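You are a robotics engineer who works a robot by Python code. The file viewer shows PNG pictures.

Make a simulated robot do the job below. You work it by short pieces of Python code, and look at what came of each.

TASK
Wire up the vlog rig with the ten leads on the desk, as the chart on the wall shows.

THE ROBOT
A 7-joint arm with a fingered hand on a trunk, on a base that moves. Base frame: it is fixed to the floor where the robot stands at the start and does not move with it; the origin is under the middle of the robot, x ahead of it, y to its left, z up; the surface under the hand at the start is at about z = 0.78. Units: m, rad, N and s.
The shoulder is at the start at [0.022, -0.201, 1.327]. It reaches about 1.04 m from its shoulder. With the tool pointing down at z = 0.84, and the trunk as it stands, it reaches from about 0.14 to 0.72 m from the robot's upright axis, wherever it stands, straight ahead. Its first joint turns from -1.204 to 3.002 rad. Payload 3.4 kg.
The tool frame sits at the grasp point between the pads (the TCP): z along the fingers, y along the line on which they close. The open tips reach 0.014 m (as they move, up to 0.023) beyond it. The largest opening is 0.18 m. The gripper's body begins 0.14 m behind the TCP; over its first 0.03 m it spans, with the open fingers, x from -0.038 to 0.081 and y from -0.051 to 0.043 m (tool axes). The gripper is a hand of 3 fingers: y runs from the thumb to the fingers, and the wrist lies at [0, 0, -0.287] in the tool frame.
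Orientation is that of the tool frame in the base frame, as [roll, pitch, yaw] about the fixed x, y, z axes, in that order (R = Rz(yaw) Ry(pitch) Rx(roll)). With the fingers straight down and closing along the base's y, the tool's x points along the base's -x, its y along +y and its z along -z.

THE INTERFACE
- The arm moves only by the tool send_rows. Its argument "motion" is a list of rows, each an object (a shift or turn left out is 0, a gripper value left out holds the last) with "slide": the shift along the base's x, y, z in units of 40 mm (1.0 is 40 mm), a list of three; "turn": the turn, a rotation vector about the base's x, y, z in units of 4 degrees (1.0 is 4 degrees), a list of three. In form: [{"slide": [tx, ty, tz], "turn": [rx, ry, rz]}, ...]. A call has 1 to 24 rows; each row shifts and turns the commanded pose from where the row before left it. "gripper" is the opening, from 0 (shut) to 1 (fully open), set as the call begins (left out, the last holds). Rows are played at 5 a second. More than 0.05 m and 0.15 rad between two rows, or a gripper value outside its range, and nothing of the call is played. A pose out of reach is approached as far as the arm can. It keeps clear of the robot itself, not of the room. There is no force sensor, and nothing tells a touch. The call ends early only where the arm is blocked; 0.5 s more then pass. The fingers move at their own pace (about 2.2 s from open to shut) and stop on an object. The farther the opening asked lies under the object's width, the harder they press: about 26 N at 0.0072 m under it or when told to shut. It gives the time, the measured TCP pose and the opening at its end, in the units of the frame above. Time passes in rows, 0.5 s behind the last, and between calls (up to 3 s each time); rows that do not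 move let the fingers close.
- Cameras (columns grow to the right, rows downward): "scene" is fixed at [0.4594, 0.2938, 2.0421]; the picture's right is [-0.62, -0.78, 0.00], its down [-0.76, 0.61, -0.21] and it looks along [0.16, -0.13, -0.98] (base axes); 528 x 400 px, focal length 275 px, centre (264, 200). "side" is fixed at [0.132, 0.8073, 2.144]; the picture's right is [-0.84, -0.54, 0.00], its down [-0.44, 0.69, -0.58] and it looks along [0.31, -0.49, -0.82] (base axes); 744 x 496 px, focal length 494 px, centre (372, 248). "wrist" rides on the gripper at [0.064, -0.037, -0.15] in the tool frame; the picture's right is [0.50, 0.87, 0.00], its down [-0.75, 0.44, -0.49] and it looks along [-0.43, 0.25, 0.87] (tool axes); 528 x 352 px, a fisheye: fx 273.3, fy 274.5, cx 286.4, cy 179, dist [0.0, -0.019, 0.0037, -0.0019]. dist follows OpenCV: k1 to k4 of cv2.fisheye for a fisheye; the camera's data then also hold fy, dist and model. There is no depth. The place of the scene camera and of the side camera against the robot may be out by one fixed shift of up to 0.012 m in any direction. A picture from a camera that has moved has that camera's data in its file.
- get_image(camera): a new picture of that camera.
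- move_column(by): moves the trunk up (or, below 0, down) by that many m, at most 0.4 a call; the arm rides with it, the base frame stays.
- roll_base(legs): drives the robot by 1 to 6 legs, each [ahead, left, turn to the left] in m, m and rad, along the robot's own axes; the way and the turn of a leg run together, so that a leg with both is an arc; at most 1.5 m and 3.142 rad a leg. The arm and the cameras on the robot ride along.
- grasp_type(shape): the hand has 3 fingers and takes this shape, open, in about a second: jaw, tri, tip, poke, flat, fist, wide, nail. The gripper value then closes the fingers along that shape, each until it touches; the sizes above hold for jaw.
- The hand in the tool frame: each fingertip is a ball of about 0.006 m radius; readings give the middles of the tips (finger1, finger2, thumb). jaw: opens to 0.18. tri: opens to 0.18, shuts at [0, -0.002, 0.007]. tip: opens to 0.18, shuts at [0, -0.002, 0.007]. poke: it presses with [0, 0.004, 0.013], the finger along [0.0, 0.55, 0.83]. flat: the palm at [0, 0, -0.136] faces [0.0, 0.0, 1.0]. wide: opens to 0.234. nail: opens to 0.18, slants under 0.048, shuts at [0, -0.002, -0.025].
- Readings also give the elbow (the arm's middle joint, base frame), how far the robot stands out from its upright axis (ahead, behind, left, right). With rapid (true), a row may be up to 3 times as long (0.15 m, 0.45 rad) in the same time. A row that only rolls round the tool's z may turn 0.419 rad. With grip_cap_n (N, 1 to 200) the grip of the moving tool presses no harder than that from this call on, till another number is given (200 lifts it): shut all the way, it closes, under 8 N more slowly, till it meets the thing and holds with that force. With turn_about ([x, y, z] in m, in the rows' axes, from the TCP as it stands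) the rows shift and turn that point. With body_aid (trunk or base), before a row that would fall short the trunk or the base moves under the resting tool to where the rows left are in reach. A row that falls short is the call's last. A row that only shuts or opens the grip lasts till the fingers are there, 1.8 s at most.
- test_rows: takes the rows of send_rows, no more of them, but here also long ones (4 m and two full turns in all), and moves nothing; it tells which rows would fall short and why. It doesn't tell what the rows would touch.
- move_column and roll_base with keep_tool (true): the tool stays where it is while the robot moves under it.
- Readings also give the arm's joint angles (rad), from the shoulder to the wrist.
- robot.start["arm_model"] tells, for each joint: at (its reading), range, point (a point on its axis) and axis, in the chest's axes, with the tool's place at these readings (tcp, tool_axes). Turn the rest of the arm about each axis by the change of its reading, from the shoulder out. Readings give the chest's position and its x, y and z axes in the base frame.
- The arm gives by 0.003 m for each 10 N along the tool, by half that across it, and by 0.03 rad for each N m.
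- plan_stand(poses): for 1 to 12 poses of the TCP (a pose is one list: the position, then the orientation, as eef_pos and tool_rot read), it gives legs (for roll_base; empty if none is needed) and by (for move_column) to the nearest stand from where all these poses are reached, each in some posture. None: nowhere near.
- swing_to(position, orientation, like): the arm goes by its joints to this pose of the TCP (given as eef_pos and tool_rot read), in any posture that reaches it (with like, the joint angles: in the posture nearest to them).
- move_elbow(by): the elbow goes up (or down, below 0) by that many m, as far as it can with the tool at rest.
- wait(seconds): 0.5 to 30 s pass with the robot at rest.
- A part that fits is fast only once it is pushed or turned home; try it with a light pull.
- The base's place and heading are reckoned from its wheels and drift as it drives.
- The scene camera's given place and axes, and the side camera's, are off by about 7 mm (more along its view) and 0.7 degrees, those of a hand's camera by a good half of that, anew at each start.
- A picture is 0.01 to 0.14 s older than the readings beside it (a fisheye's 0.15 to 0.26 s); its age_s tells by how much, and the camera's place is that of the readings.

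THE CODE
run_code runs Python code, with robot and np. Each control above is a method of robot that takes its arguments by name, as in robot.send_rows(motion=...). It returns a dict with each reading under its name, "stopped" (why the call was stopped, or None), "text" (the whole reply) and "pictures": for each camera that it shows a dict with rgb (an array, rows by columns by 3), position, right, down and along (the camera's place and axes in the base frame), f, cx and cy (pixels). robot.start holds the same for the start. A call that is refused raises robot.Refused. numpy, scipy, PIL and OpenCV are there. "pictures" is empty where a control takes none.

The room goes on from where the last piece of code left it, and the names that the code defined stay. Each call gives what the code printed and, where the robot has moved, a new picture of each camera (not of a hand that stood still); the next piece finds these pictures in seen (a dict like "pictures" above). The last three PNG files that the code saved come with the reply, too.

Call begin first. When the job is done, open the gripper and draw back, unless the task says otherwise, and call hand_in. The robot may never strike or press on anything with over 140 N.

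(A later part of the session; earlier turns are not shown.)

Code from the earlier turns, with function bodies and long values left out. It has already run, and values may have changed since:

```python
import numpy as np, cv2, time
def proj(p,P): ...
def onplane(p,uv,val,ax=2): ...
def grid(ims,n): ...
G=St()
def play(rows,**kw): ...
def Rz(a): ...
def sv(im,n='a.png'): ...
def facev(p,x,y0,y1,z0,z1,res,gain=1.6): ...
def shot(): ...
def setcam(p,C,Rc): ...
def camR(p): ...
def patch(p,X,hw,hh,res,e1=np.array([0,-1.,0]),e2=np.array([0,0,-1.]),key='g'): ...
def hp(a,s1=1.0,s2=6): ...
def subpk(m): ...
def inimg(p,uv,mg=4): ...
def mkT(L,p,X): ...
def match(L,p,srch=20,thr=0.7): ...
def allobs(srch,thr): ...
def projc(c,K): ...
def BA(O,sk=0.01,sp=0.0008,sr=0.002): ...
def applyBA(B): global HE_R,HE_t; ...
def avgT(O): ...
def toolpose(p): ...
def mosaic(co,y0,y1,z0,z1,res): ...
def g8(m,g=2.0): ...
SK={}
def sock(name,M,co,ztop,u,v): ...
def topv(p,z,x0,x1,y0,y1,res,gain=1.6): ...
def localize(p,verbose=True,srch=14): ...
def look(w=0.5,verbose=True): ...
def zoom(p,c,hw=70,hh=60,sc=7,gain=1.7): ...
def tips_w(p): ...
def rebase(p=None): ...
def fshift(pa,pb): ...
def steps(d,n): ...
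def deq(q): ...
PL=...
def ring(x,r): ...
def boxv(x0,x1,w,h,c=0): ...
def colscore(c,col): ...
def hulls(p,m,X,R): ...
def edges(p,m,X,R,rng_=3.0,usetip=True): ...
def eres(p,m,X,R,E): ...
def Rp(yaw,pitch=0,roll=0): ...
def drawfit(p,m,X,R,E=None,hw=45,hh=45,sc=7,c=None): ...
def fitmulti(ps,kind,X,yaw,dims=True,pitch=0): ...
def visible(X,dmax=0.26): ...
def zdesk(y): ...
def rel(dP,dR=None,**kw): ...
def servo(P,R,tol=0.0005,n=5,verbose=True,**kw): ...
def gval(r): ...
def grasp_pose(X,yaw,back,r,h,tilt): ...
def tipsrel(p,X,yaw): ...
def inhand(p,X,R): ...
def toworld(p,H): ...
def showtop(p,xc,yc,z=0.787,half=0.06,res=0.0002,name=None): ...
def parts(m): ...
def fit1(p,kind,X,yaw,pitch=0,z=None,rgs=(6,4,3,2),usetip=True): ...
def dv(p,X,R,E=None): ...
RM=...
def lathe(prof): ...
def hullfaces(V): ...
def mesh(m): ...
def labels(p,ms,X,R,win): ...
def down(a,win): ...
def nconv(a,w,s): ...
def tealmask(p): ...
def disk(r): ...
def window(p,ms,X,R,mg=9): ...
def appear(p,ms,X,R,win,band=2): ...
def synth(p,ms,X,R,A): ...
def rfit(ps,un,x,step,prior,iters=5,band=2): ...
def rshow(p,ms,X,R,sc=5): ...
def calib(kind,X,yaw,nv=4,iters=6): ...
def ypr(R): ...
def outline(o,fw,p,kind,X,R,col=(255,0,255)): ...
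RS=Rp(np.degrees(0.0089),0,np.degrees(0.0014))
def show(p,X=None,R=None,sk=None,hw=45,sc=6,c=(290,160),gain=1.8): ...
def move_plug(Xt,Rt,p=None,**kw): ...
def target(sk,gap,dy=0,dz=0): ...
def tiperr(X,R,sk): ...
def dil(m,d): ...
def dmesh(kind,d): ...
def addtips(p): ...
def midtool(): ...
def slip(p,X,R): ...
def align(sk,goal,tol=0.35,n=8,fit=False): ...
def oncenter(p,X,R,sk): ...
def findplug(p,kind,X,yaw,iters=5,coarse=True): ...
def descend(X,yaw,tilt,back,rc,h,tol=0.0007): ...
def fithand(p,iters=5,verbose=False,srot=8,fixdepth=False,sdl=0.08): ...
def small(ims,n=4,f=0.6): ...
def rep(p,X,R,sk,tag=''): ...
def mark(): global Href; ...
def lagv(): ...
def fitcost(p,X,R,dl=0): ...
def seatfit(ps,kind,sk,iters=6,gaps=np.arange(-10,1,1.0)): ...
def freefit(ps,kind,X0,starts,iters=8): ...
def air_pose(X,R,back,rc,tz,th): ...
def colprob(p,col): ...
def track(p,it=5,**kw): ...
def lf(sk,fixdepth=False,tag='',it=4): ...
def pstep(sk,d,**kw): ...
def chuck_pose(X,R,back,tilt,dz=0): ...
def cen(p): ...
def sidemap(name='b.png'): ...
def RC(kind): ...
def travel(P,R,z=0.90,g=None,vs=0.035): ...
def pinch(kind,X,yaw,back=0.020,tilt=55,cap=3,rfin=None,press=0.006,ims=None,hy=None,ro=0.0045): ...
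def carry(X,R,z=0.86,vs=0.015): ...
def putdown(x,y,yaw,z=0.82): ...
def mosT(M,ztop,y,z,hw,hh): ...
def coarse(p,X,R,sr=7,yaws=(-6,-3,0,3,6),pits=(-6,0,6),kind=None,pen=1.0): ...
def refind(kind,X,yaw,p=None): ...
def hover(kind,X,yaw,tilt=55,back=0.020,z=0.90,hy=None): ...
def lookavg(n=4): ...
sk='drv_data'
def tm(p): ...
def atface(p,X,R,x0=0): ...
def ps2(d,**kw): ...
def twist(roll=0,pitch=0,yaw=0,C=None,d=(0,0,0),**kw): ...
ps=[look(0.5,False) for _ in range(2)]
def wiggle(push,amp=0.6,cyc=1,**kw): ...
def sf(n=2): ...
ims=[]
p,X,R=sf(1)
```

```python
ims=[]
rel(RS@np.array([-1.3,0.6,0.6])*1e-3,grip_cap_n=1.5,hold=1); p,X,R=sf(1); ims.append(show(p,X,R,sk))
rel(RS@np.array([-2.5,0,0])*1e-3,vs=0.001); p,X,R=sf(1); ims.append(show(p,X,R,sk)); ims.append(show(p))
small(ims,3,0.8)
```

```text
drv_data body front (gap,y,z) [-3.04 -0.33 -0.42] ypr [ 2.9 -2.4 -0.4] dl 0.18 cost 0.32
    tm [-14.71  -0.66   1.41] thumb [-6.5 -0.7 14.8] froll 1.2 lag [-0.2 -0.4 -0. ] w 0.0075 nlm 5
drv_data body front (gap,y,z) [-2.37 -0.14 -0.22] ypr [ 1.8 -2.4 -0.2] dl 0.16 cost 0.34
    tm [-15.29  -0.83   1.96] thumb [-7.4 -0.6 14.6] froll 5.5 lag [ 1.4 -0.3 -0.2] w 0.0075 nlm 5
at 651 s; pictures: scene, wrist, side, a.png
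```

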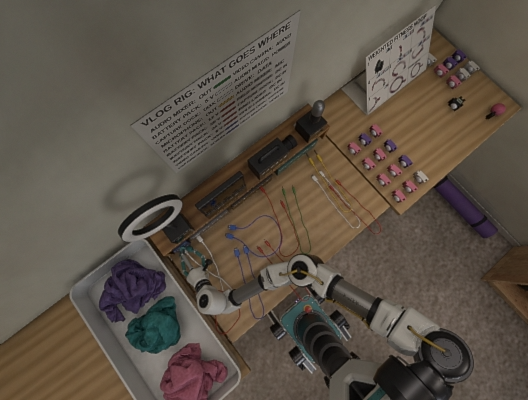

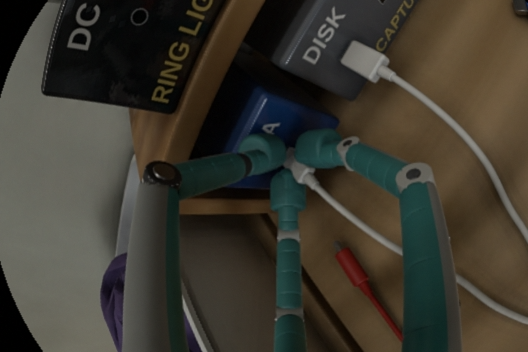

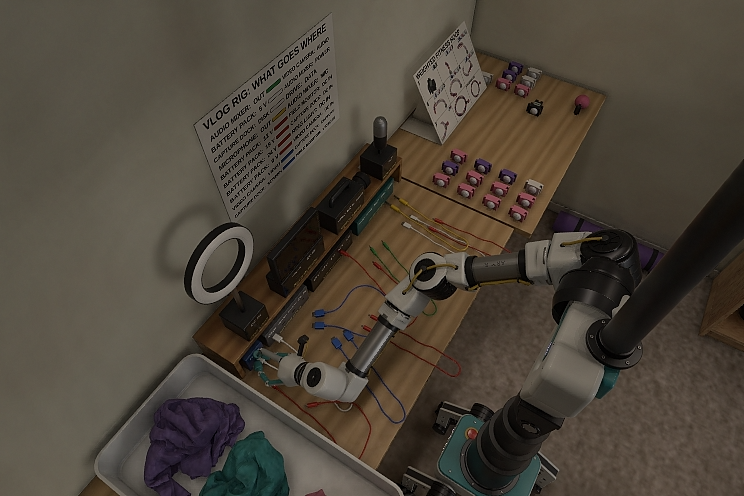

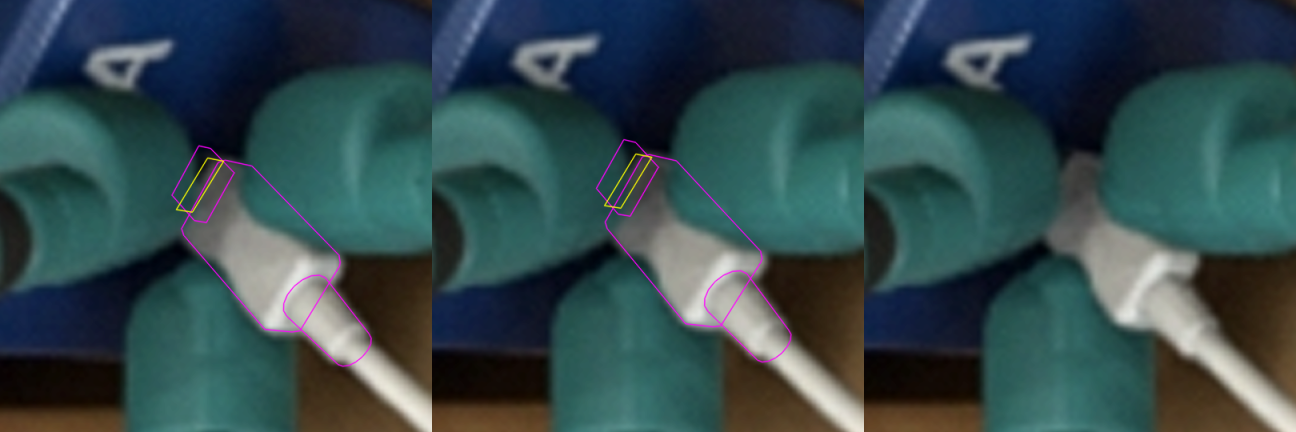

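```python
ims=[]
rel(RS@np.array([1.0,0.3,0])*1e-3)
rel(RS@np.array([-2.0,0,0])*1e-3,gripper=gval(0.0145),grip_cap_n=200,vs=0.001,hold=1)
rel(RS@np.array([-22,0,3])*1e-3,vs=0.006,gripper=gval(0.017)); p,X,R=sf(3); ims.append(show(p,X,R,sk,c=(280,145))); ims.append(show(p,c=(280,145)))
small(ims,3,1.0)
```

```text
drv_data body front (gap,y,z) [-0.73  0.34  0.24] ypr [ 7.  -4.4  3.4] dl 0.11 cost 0.61
    tm [-41.44   1.15   3.45] thumb [-26.2  -0.   24.6] froll -0.2 lag [ 0.7  0.3 -0.2] w 0.0218 nlm 6
at 657 s; pictures: scene, wrist, side, a.png
```

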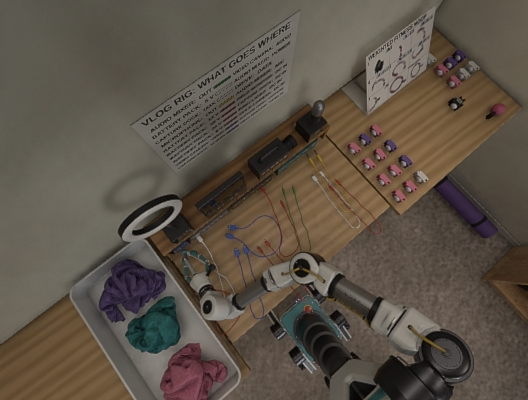

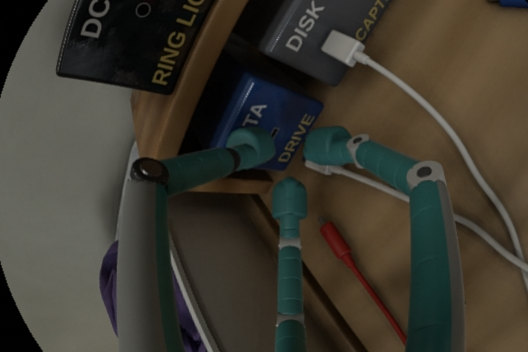

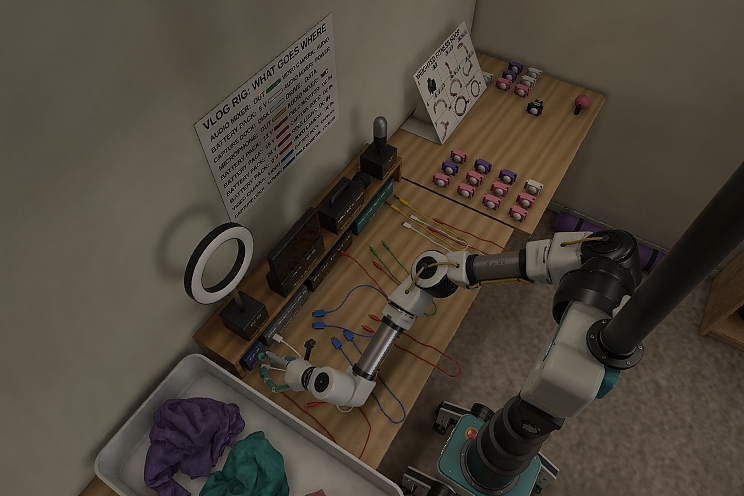

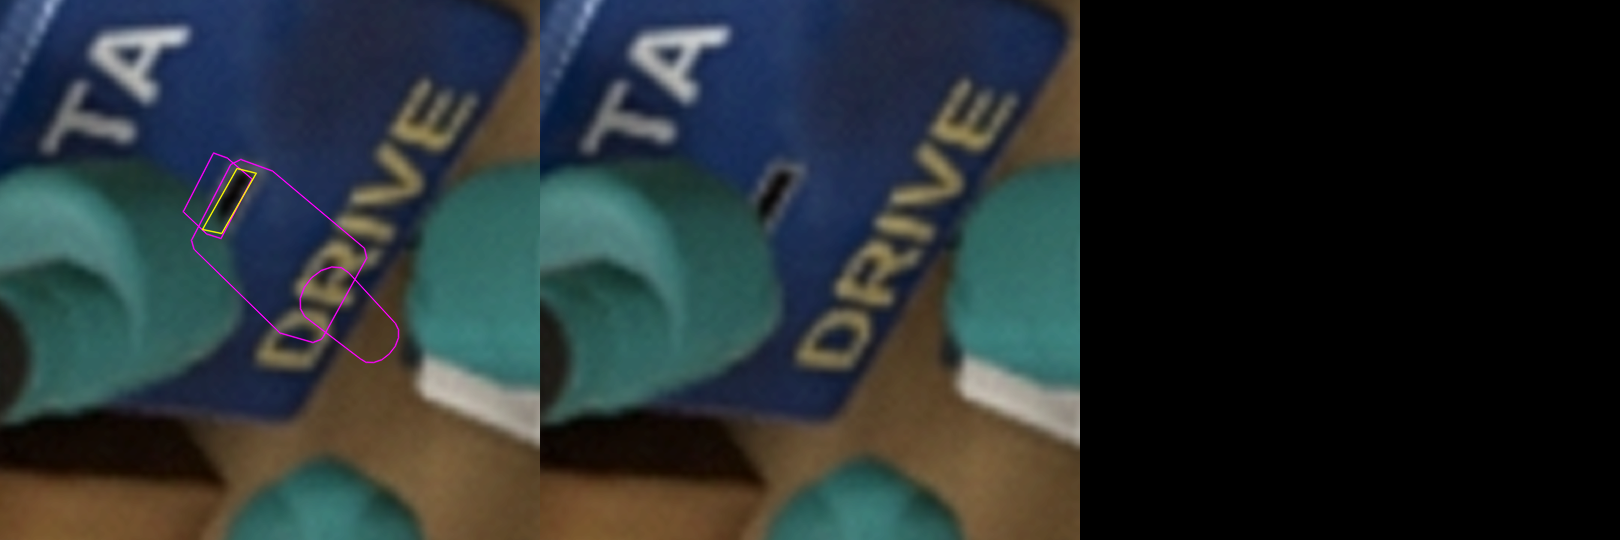

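```python
rel([-0.015,0,0.012],vs=0.01,gripper=gval(0.025)); p=look(0.5)
o=showtop(p,0.67,0.51,half=0.06); sv(o)
```

```text
loc n 8 med 0.06 vs reading [ 0.7 -1.1  0.8  1.6  1.2  1.5] sd [0.11 0.07 0.08] vs cmd [2.12 0.43 3.38] [ 0.29 -0.11  0.07]
at 659 s; pictures: scene, wrist, side, a.png
```

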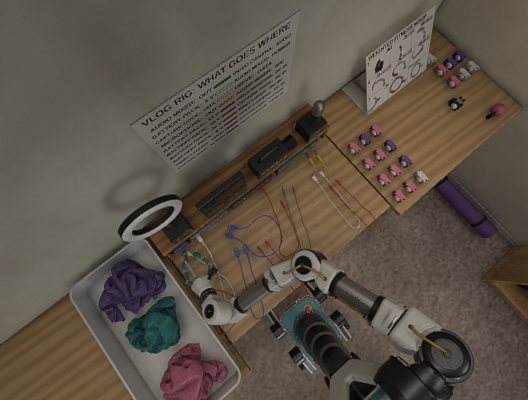

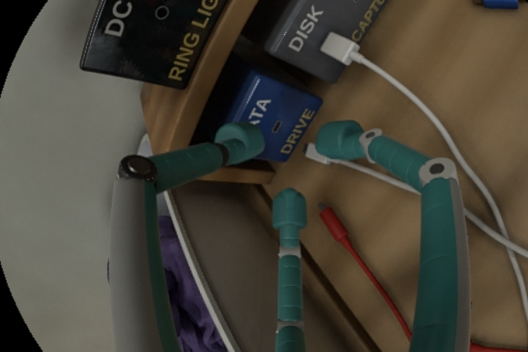

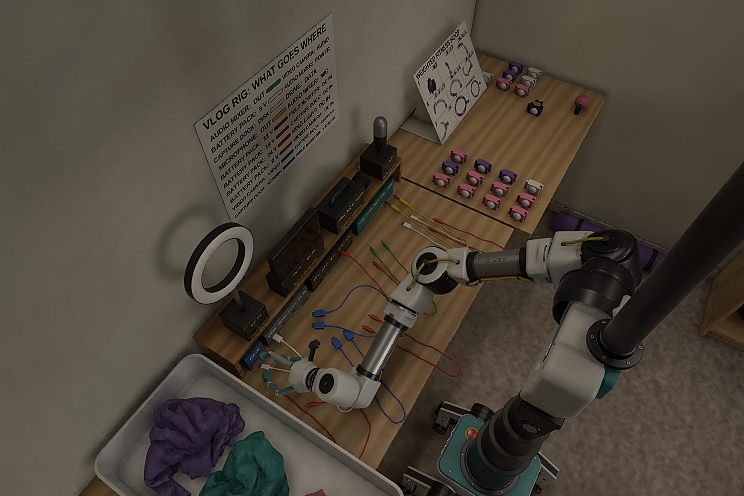

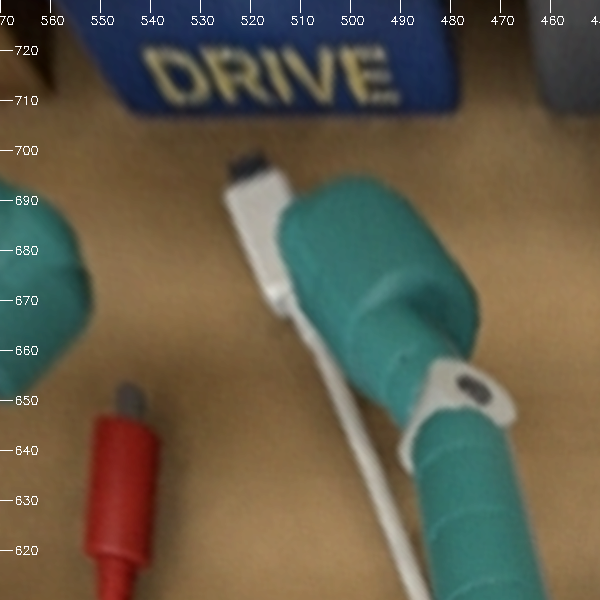

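```python
def hover2(kind,X,yaw,tilt=55,back=0.020,hy=None,h=0.028,ro=0.011):
    G.kind=kind; P,R=grasp_pose(np.array([X[0],X[1],0.787]),yaw if hy is None else hy,back,RC(kind),h,tilt)
    P=P+R[:,0]*0.008; p=G.p
    rel(P-p['Pt'],R@p['Rt'].T,vs=0.015,gripper=gval(RC(kind)+ro)); look(0.5,False); return refind(kind,X,yaw)
X,yaw=hover2('usbc',[0.694,0.518],22,back=0.022,ro=0.009)
p=G.p; sv(grid([show(p,X,Rp(yaw),c=tuple(proj(p,X).astype(int))),show(p,c=tuple(proj(p,X).astype(int)))],2))
```

```text
found [693.3 519.9 785.2] 22.5 cost 0.23 nlm 10
Traceback (most recent call last):
  File "code94", line 6, in <module>
    p=G.p; sv(grid([show(p,X,Rp(yaw),c=tuple(proj(p,X).astype(int))),show(p,c=tuple(proj(p,X).astype(int)))],2))
                    ~~~~^^^^^^^^^^^^^^^^^^^^^^^^^^^^^^^^^^^^^^^^^^^^
  File "code39", line 34, in show
    o,fw,_=zoom(p,c,hw,hw,sc,gain)
           ~~~~^^^^^^^^^^^^^^^^^^^
  File "code20", line 31, in zoom
    x0,y0=int(c[0])-hw,int(c[1])-hh
          ~~~^^^^^^
TypeError: only length-1 arrays can be converted to Python scalars
at 660 s; pictures: scene, wrist, side
```

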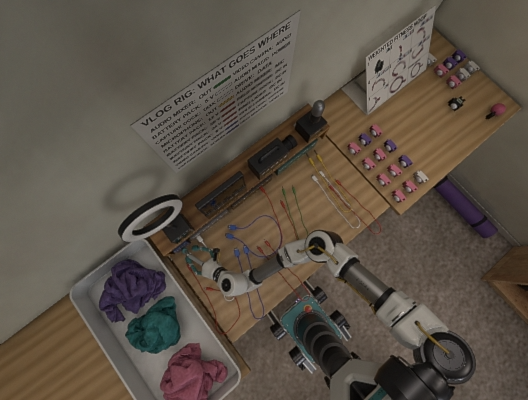

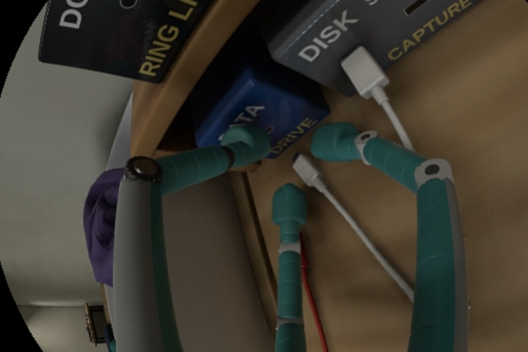

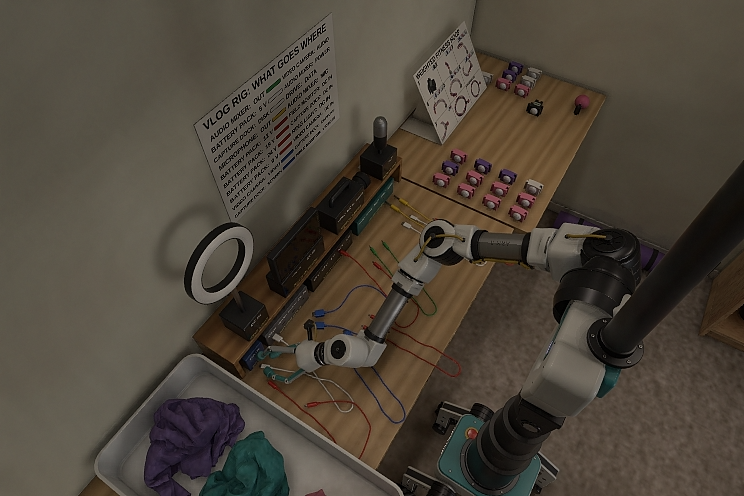

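```python
def ctr(p,X): return tuple(np.ravel(proj(p,X)).astype(int))
def pinch(kind,X,yaw,back=0.020,tilt=55,cap=3,rfin=None,press=0.006,ims=None,hy=None,ro=0.0045,cap2=None,lift=0.014):
    G.kind=kind; rc=RC(kind); rfin=rfin or rc-0.001; G.dl=G.dl0=0
    dyw=0 if hy is None else hy-yaw
    def desc(X,yaw,h,tol,n):
        M=X-Rz(yaw)[:,0]*back+Rz(yaw)[:,1]*0.0005; P,R=grasp_pose(M,yaw+dyw,0,rc,h,tilt); p=G.p
        rel(P-p['Pt'],R@p['Rt'].T,vs=0.008); return servo(P,R,tol,n,False)
    rel([0,0,0],gripper=gval(rc+ro),grip_cap_n=200)
    p=desc(X,yaw,0.019,0.0015,2)
    p=desc(X,yaw,0.0095,0.0008,3); X,yaw=findplug(p,kind,X,yaw,coarse=False); print('down',tipsrel(p,X,yaw))
    if ims is not None: ims.append(show(p,X,Rp(yaw)))
    P=p['Pt'].copy(); P0=G.P.copy(); e=(Rp(yaw).T@(p['Pt']+p['Rt']@np.array([0,rc/2,0.007])-X))
    cor=Rp(yaw)@np.array([0,np.clip(0.0005-e[1],-0.002,0.002),0])+[0,0,np.clip(0.0095-PL[kind]['hc']*1e-3-e[2],-0.002,0.002)]
    rel(cor+[0,0,-press*0.6],gripper=gval(rc+0.002),hold=1,grip_cap_n=cap)
    rel([0,0,-press*0.4],gripper=gval(rfin),hold=6)
    if cap2: rel([0,0,0],grip_cap_n=cap2,hold=1)
    p=look(0.5,False)
    X2,R2=coarse(p,X,Rp(yaw),5,(-6,-3,0,3,6),(0,)); X2=onplane(p,proj(p,X2),X[2])[0]
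    Xf,yf=findplug(p,kind,X2,ypr(R2)[0],coarse=False); tr=np.array(tipsrel(p,Xf,yf)); print('shut',G.r['width'],tr.tolist(),np.round((Xf-X)@Rp(yaw)*1e3,2),round(yf-yaw,1),'lag',np.round((p['Pt']-P-G.P+P0)*1e3,1))
    if ims is not None: ims.append(show(p,Xf,Rp(yf)))
    G.H=inhand(p,Xf,Rp(yf)); G.ft=[[],[],[]]; G.tz=0.3 if RM[kind]['rnd'] else 0.8; G.ty=0.8; G.sy=0.3; G.sz=1.0; G.tr=tr
    if not lift: return Xf,Rp(yf)
    rel([0,0,lift],vs=0.004); p=look(0.5,False); Xh,Rh=track(p,5); rep(p,Xh,Rh,'b12','lifted h=%.1f'%((Xh[2]-zdesk(Xh[1]))*1e3))
    if ims is not None: ims.append(show(p,Xh,Rh))
    return Xh,Rh
ims=[]
Xh,Rh=pinch('usbc',X,yaw,back=0.0195,rfin=0.0095,cap=3,cap2=20,ims=ims,press=0.007,lift=0.010)
small(ims,3,0.8)
```

```text
down [[-19.9, -14.5, 3.9], [-20.9, 14.8, 4.2], [-5.8, 1.1, 25.4]]
shut 0.0079 [[-17.7, -9.3, 6.6], [-15.8, 8.9, 7.2], [-16.7, -1.1, 10.0]] [0.29 2.65 0.  ] 3.7 lag [-0.2  0.5  1.7]
lifted h=7.4 tip [-14.34 439.42 -27.6 ] ypr [29.5 -3.3 -7.5] mid [-15.7   1.2   3.7] dl -0.03 cost 0.23 nlm 5 t 676
at 676 s; pictures: scene, wrist, side, a.png
```

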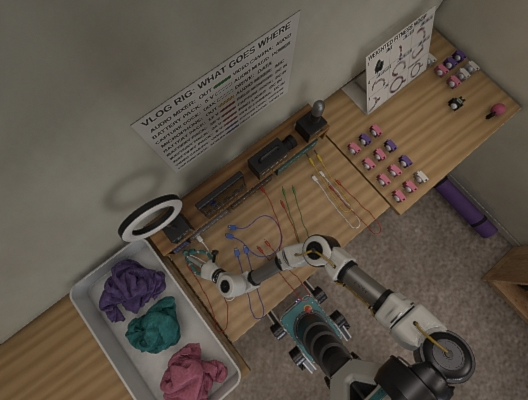

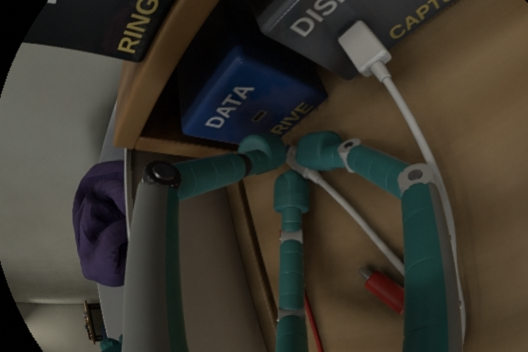

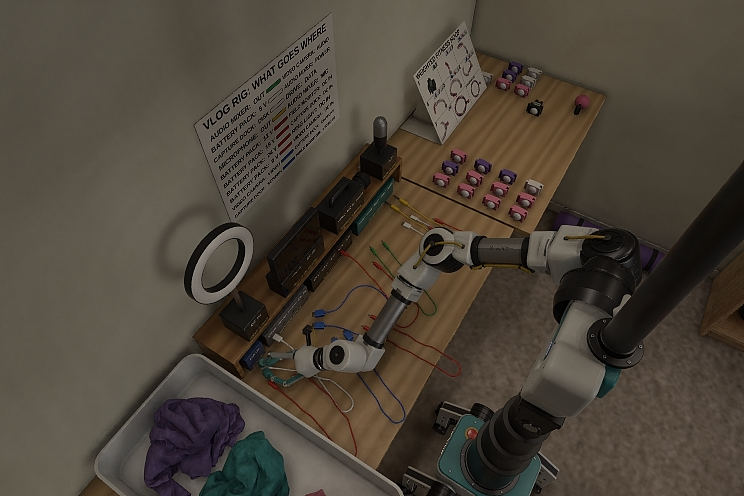

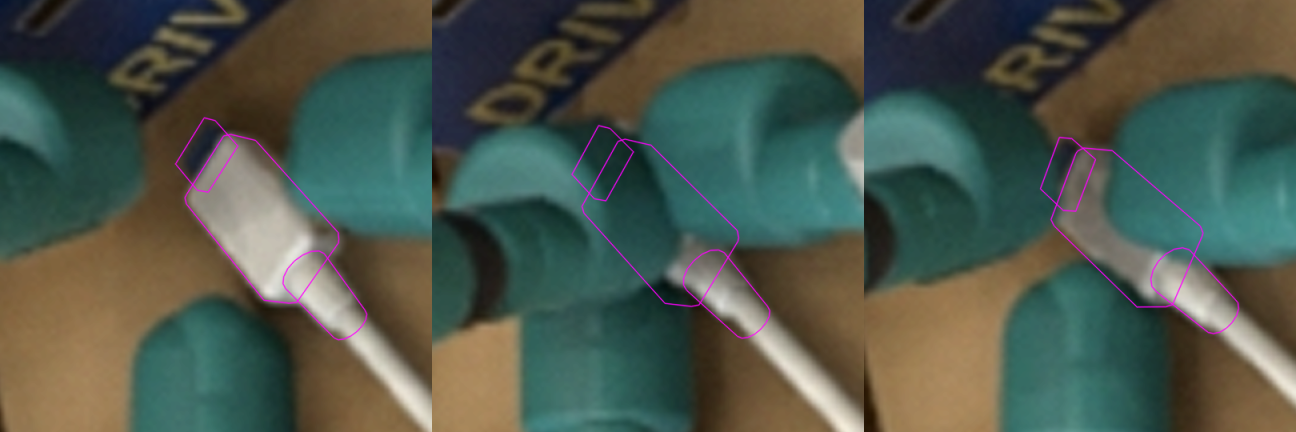

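```python
rel([0,0,-0.0045],vs=0.004,grip_cap_n=3)
rel([0,0,0],gripper=gval(RC('usbc')+0.0045),grip_cap_n=200,hold=1)
rel([-0.003,0,0.018],vs=0.01); p=look(0.5,False)
X,yaw=refind('usbc',[0.694,0.521],26)
sv(grid([show(p,X,Rp(yaw),c=ctr(p,X)),show(p,c=ctr(p,X))],2))
```

```text
found [693.4 522.3 785.2] 27.6 cost 0.18 nlm 8
at 680 s; pictures: scene, wrist, side, a.png
```

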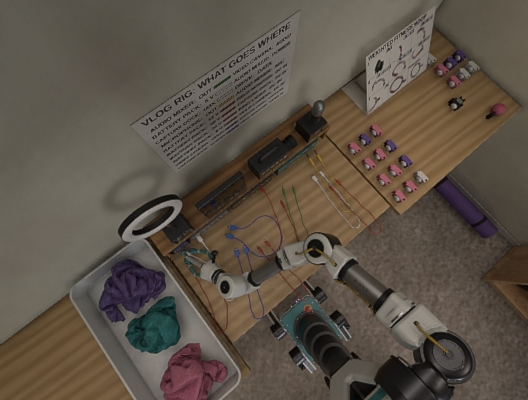

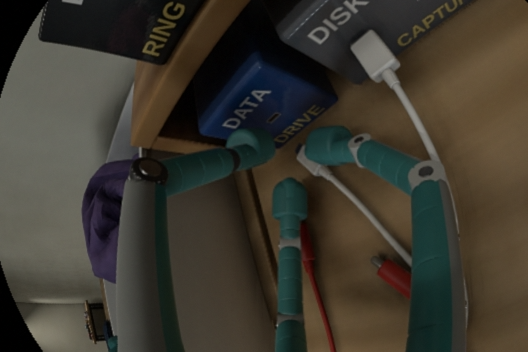

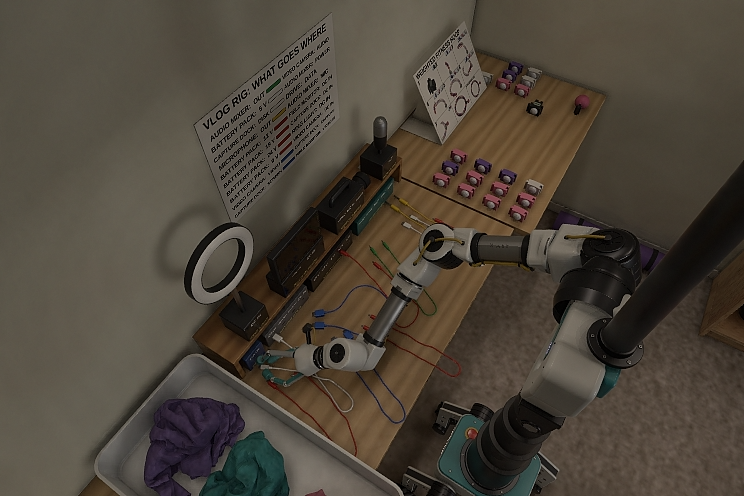

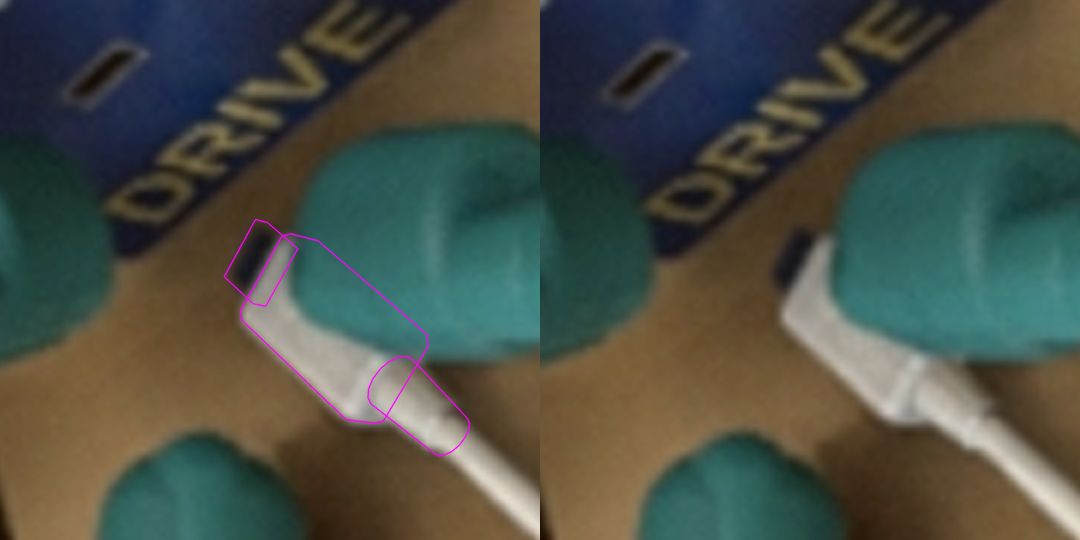

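```python
ims=[]
Xh,Rh=pinch('usbc',X,yaw,back=0.020,rfin=0.0098,cap=3,ims=ims,press=0.0065,lift=0.008,hy=25)
small(ims,3,0.8)
```

```text
down [[-21.8, -15.1, 3.1], [-20.5, 15.6, 4.1], [-6.3, -0.1, 25.5]]
shut 0.013 [[-20.9, -12.4, 2.4], [-18.2, 8.9, 2.4], [-13.1, -3.0, 13.4]] [0.63 4.24 0.01] 5.2 lag [-0.3  0.   0.4]
lifted h=12.2 tip [-14.03 441.8  -23.14] ypr [ 32.6  -6.3 -10.3] mid [-15.8   0.5  -0.6] dl -0.02 cost 0.40 nlm 6 t 691
at 691 s; pictures: scene, wrist, side, a.png
```

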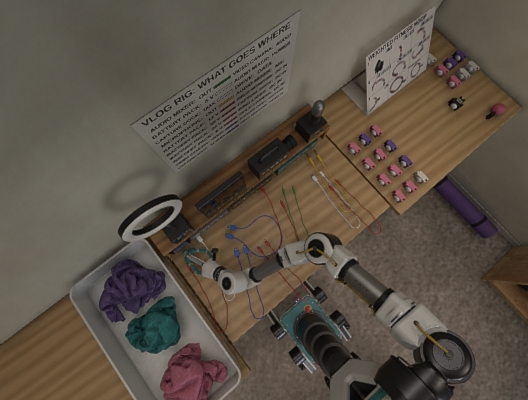

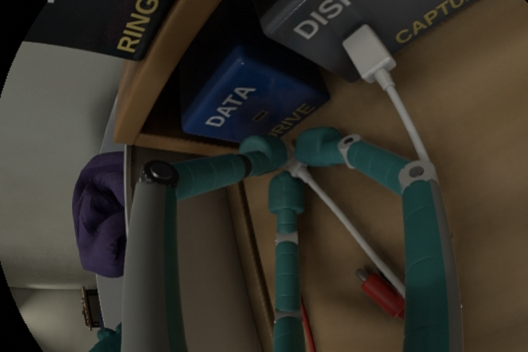

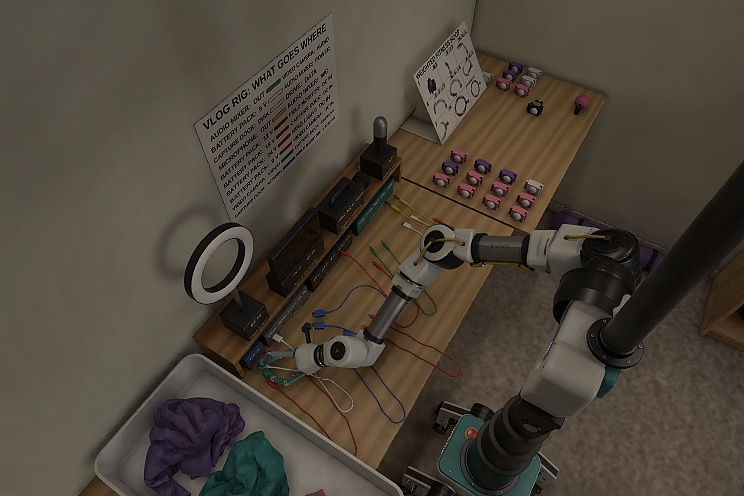

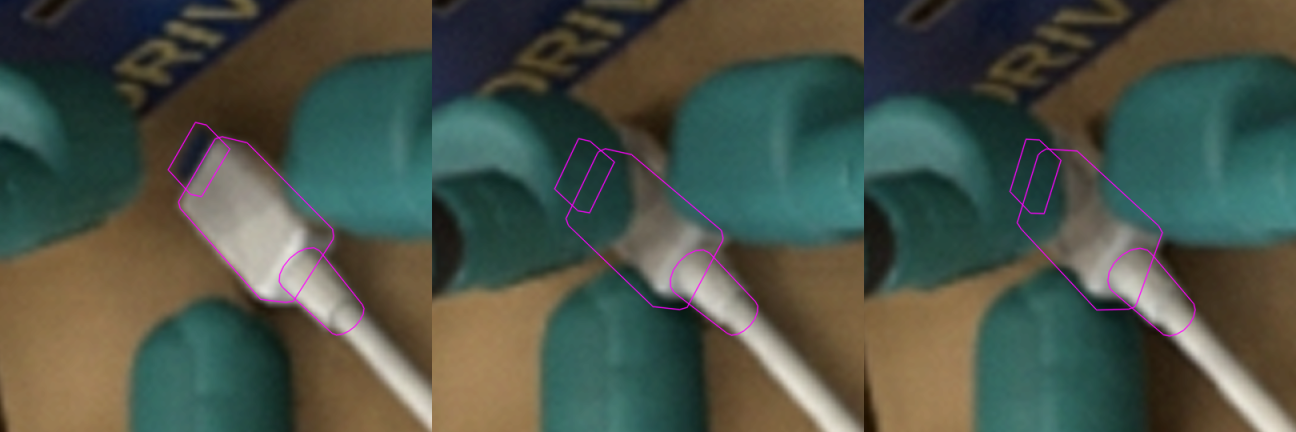

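```python
p=G.p
Rg=Rp(27,0,0); Mw=(tips_w(p)[0]+tips_w(p)[1])/2; Xg=Mw-Rg@np.array([-0.0195,0.0006,0.0018]); G.H=inhand(p,Xg,Rg); G.tz=1.8
rel([-0.008,0,0.012],vs=0.008); p=look(0.5,False)
move_plug(*target(sk,0.012),vs=0.008,vr=0.04); p=look(0.5,False)
X0,R0_=toworld(p,G.H); a=show(p,X0,R0_,sk)
X,R=fithand(p,6); rep(p,X,R,sk); print((tips_w(p)-SK[sk])@RS*1e3)
small([a,show(p,X,R,sk),show(p)],3,0.8)
```

```text
tip [-10.86   0.58  -1.47] ypr [ 3.  -6.3  6.2] mid [-19.9   0.7   1.6] dl 0.16 cost 0.49 nlm 6 t 696
[[-37.2518 -11.117    3.0298]
 [-36.5086  10.6698   3.1816]
 [-29.9181  -0.7402  14.4561]]
at 696 s; pictures: scene, wrist, side, a.png
```

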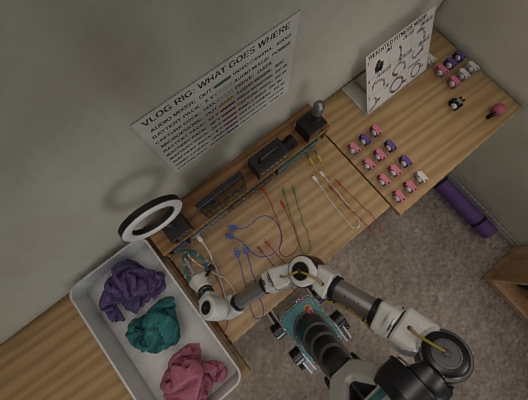

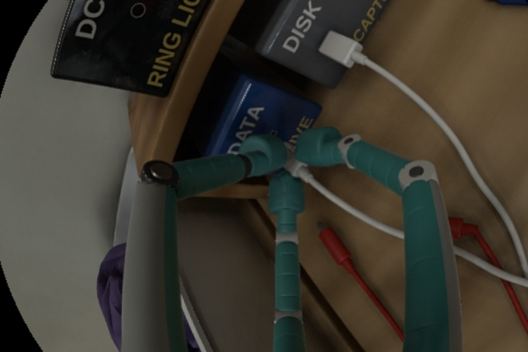

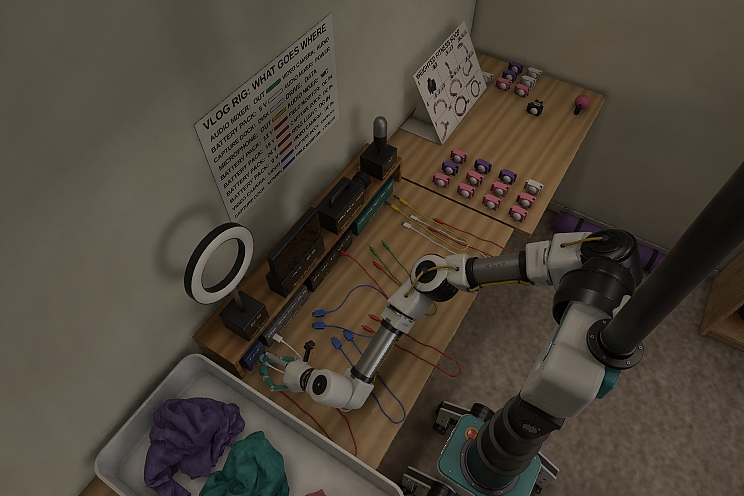

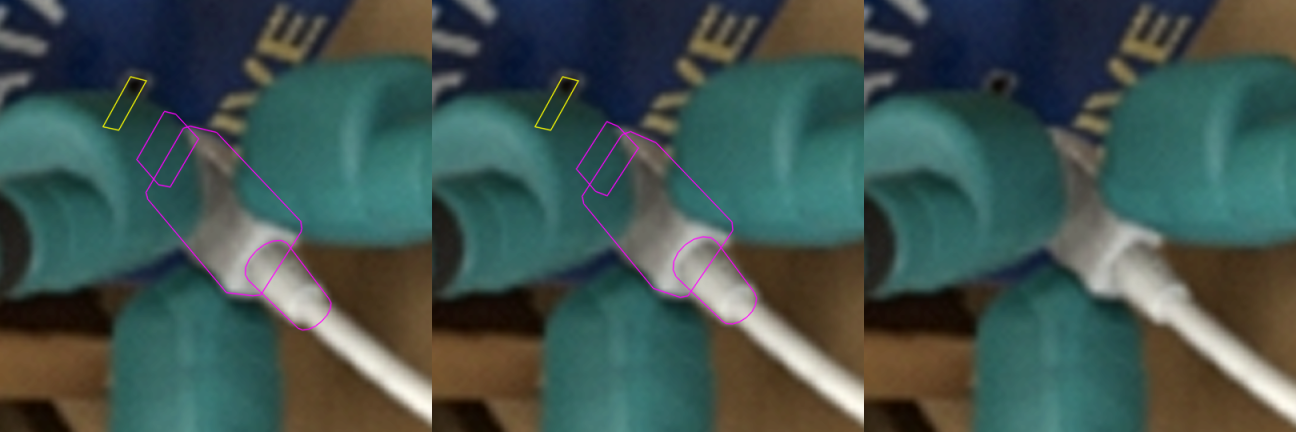

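```python
def fitabs(ps,iters=6,sy=0.3,sz=0.6,syaw=4,sroll=1.5,spitch=6,verbose=True):
    # plug fixed in hand over the pictures ps (taken at the same place); absolute priors from the finger line
    p=ps[-1]; X0,R0_=toworld(p,G.H); rnd=RM[G.kind]['rnd']; T=np.mean([tips_w(q) for q in ps],0); mid=(T[0]+T[1])/2; u=T[1]-T[0]; u/=np.linalg.norm(u)
    piv=np.array([-0.015,0,0]); C0=X0+R0_@piv; a0=ypr(R0_)
    def un(x):
        R=Rp(a0[0]+x[3],a0[1]+x[4],0 if rnd else a0[2]+x[6]); return dmesh(G.kind,x[5]),C0+x[:3]*1e-3-R@piv,R
    def prior(x):
        _,X,R=un(x); q=R.T@(mid-X)*1e3; v=R.T@u
        return np.r_[(q[1]-G.ty)/sy,(q[2]-G.tz)/sz,x[:3]/4,np.degrees(v[0])/syaw,(a0[1]+x[4])/spitch,(x[5]-0.1)/0.08,[] if rnd else [np.degrees(v[2])/sroll]]
    n=6 if rnd else 7; x0=np.zeros(n); x0[5]=0.1
    x,sd,c,As=rfit(ps,un,x0,np.array([.25,.25,.25,1,1,0.2,1.5])[:n],lambda x:prior(x)*np.sqrt(len(ps)),iters)
    _,X,R=un(x); G.H=inhand(p,X,R); G.cost=c; G.dl=x[5]; G.sd=sd; addtips(p)
    if verbose: rep(p,X,R,sk,'abs'); print('    tm',np.round(tm(p),2),'sd',np.round(sd,2))
    return X,R
G.H=inhand(p,X0,R0_); G.tz=2.0; G.ty=0.6
ps=[look(0.5,False) for _ in range(3)]; X,R=fitabs(ps); p=ps[-1]
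ims=[show(p,X,R,sk)]
move_plug(*target(sk,0.004),vs=0.005); ps=[look(0.5,False) for _ in range(3)]; X,R=fitabs(ps); p=ps[-1]
ims+=[show(p,X,R,sk),show(p)]
small(ims,3,0.8)
```

```text
abs tip [-10.88   0.16  -1.7 ] ypr [ 2.4 -7.   2.9] mid [-19.8   0.7   1.7] dl 0.17 cost 0.46 nlm 6 t 698
    tm [-36.77  -0.29   3.2 ] sd [0.15 0.09 0.16 0.21 0.49 0.02 0.45]
abs tip [-3.09  0.74  1.41] ypr [ 0.7  2.4 -0.8] mid [-20.3   0.5   1.7] dl 0.22 cost 0.29 nlm 6 t 701
    tm [-29.92   0.95   1.97] sd [0.15 0.07 0.16 0.14 0.54 0.02 0.49]
at 701 s; pictures: scene, wrist, side, a.png
```

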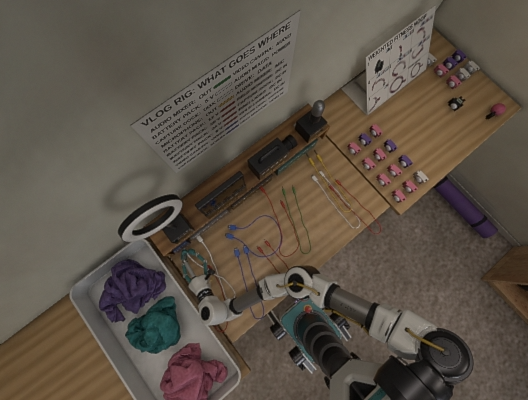

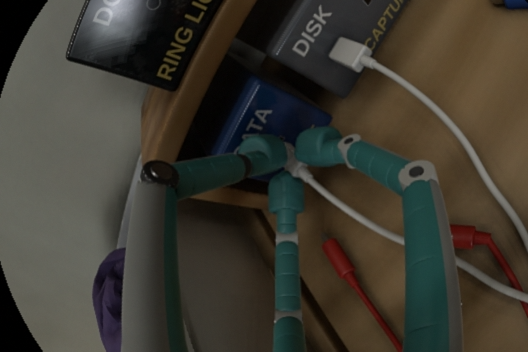

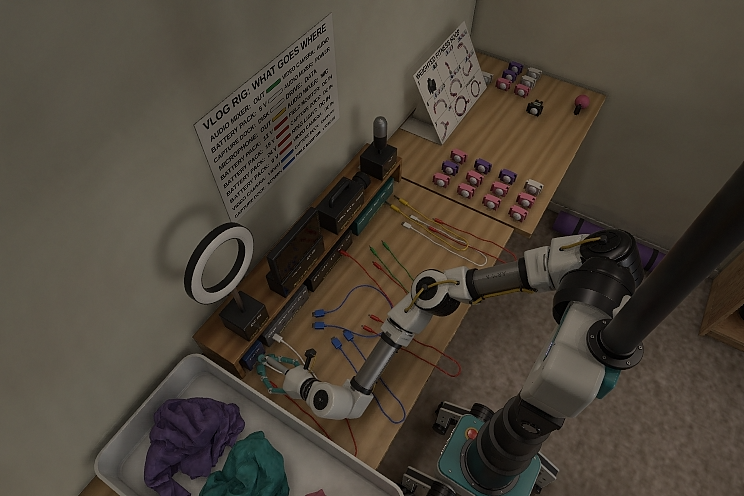

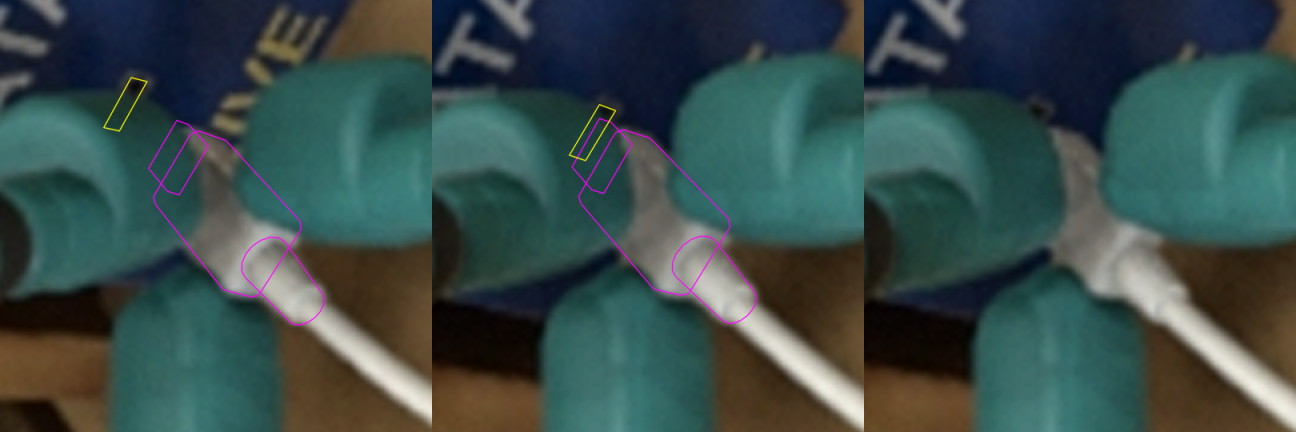

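```python
def fa(n=2,**kw):
    ps=[look(0.5,False) for _ in range(n)]; X,R=fitabs(ps,**kw); p=ps[-1]
    print('    oc',np.round(oncenter(p,X,R,sk),1),'atface',np.round(atface(p,X,R),2),'lag',np.round(lagv(),1),'w',G.r['width']); return p,X,R
ims=[]
move_plug(*target(sk,0.003),vs=0.005); mark(); p,X,R=fa(); ims.append(show(p,X,R,sk))
e=tiperr(X,R,sk); rel(RS@np.array([1.5,-e[1]*0.7,-e[2]*0.7])*1e-3); p,X,R=fa(); ims.append(show(p,X,R,sk))
small(ims,3,0.8)
```

```text
abs tip [-2.12  0.71  0.79] ypr [-0.2  0.9 -0.5] mid [-20.4   0.5   1.6] dl 0.20 cost 0.32 nlm 5 t 702
    tm [-29.04   1.32   1.94] sd [0.21 0.08 0.2  0.15 0.51 0.02 0.59]
    oc [-1.6  0.9  0.4 -0.7] atface [ 1.47 -0.95] lag [1.1 0.3 0.1] w 0.0129
abs tip [-1.64  0.29 -0.56] ypr [ 0.1 -0.2 -0.5] mid [-19.9   0.7   1.1] dl 0.18 cost 0.33 nlm 5 t 704
    tm [-28.06   0.96   0.63] sd [0.17 0.08 0.16 0.16 0.5  0.02 0.61]
    oc [-2.3  0.   0.   0.9] atface [ 0.88 -1.91] lag [ 0.6  0.5 -0.6] w 0.0129
at 704 s; pictures: scene, wrist, side, a.png
```

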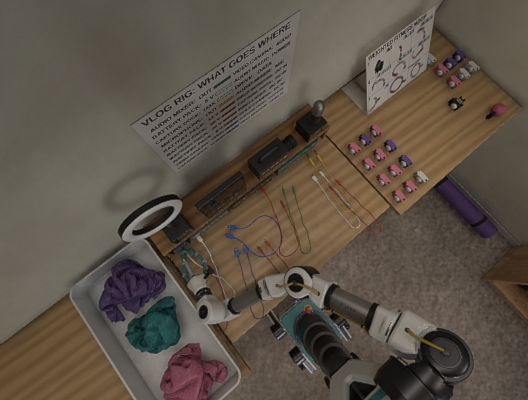

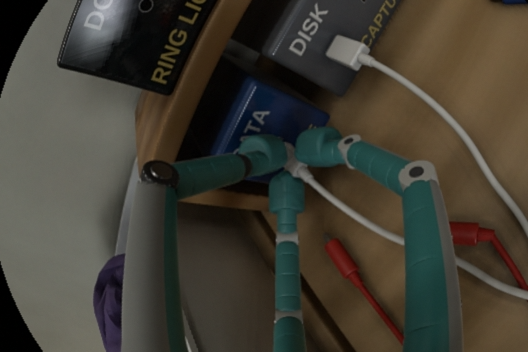

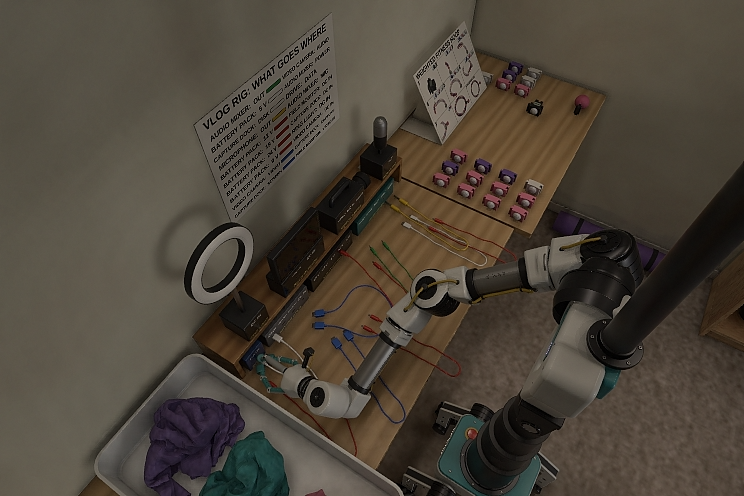

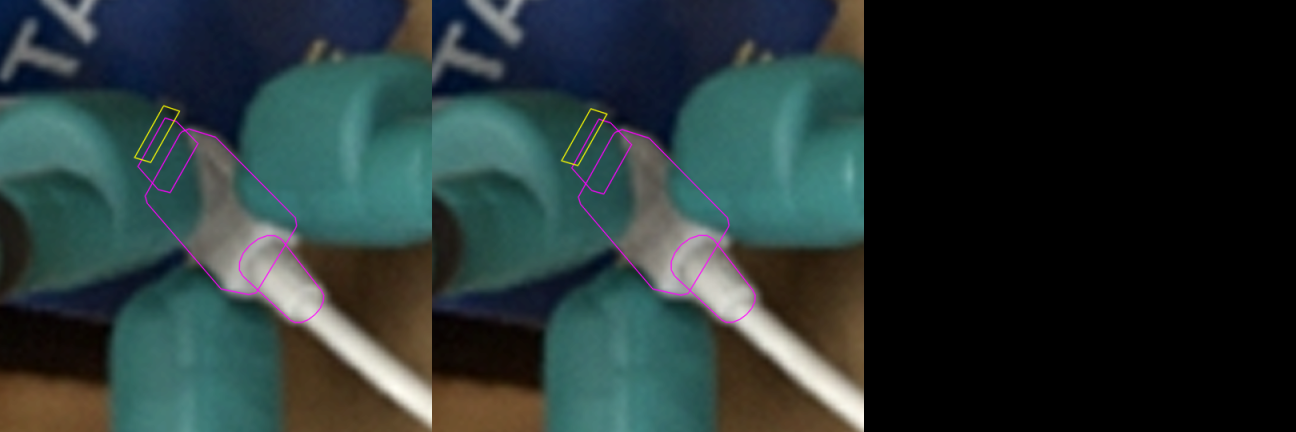

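```python
ims=[]
rel(RS@np.array([1.0,-0.4,0.7])*1e-3); p,X,R=fa(); ims.append(show(p,X,R,sk))
rel(RS@np.array([1.5,0,0])*1e-3); p,X,R=fa(); ims.append(show(p,X,R,sk))
rel(RS@np.array([1.5,0,0])*1e-3); p,X,R=fa(); ims.append(show(p,X,R,sk))
small(ims,3,0.8)
```

```text
abs tip [-1.15  0.25  0.21] ypr [ 1.5  0.2 -2.2] mid [-20.2   0.3   1.4] dl 0.19 cost 0.35 nlm 6 t 705
    tm [-27.86  -0.09   1.55] sd [0.19 0.07 0.19 0.17 0.49 0.02 0.57]
    oc [-1.1  0.3  0.1 -0.1] atface [ 0.67 -0.74] lag [-0.2 -0.2 -0.4] w 0.0129
abs tip [ 0.63  0.18 -1.17] ypr [ 3.1 -1.4 -3.3] mid [-20.3   0.4   1.7] dl 0.18 cost 0.39 nlm 6 t 707
    tm [-26.01  -0.69   0.99] sd [0.21 0.09 0.19 0.18 0.54 0.02 0.64]
    oc [-0.6 -0.3 -0.1  1.7] atface [-0.05 -0.65] lag [ 0.  -1.  -0.6] w 0.013
abs tip [ 0.93  0.19 -0.48] ypr [ 1.8 -2.1 -4.3] mid [-19.8   0.4   1.8] dl 0.19 cost 0.38 nlm 6 t 708
    tm [-25.21  -0.01   2.07] sd [0.2  0.09 0.2  0.17 0.48 0.02 0.6 ]
    oc [ 0.4 -0.  -0.   0.8] atface [-0.15  0.3 ] lag [-0.7 -0.3  0.5] w 0.013
at 708 s; pictures: scene, wrist, side, a.png
```

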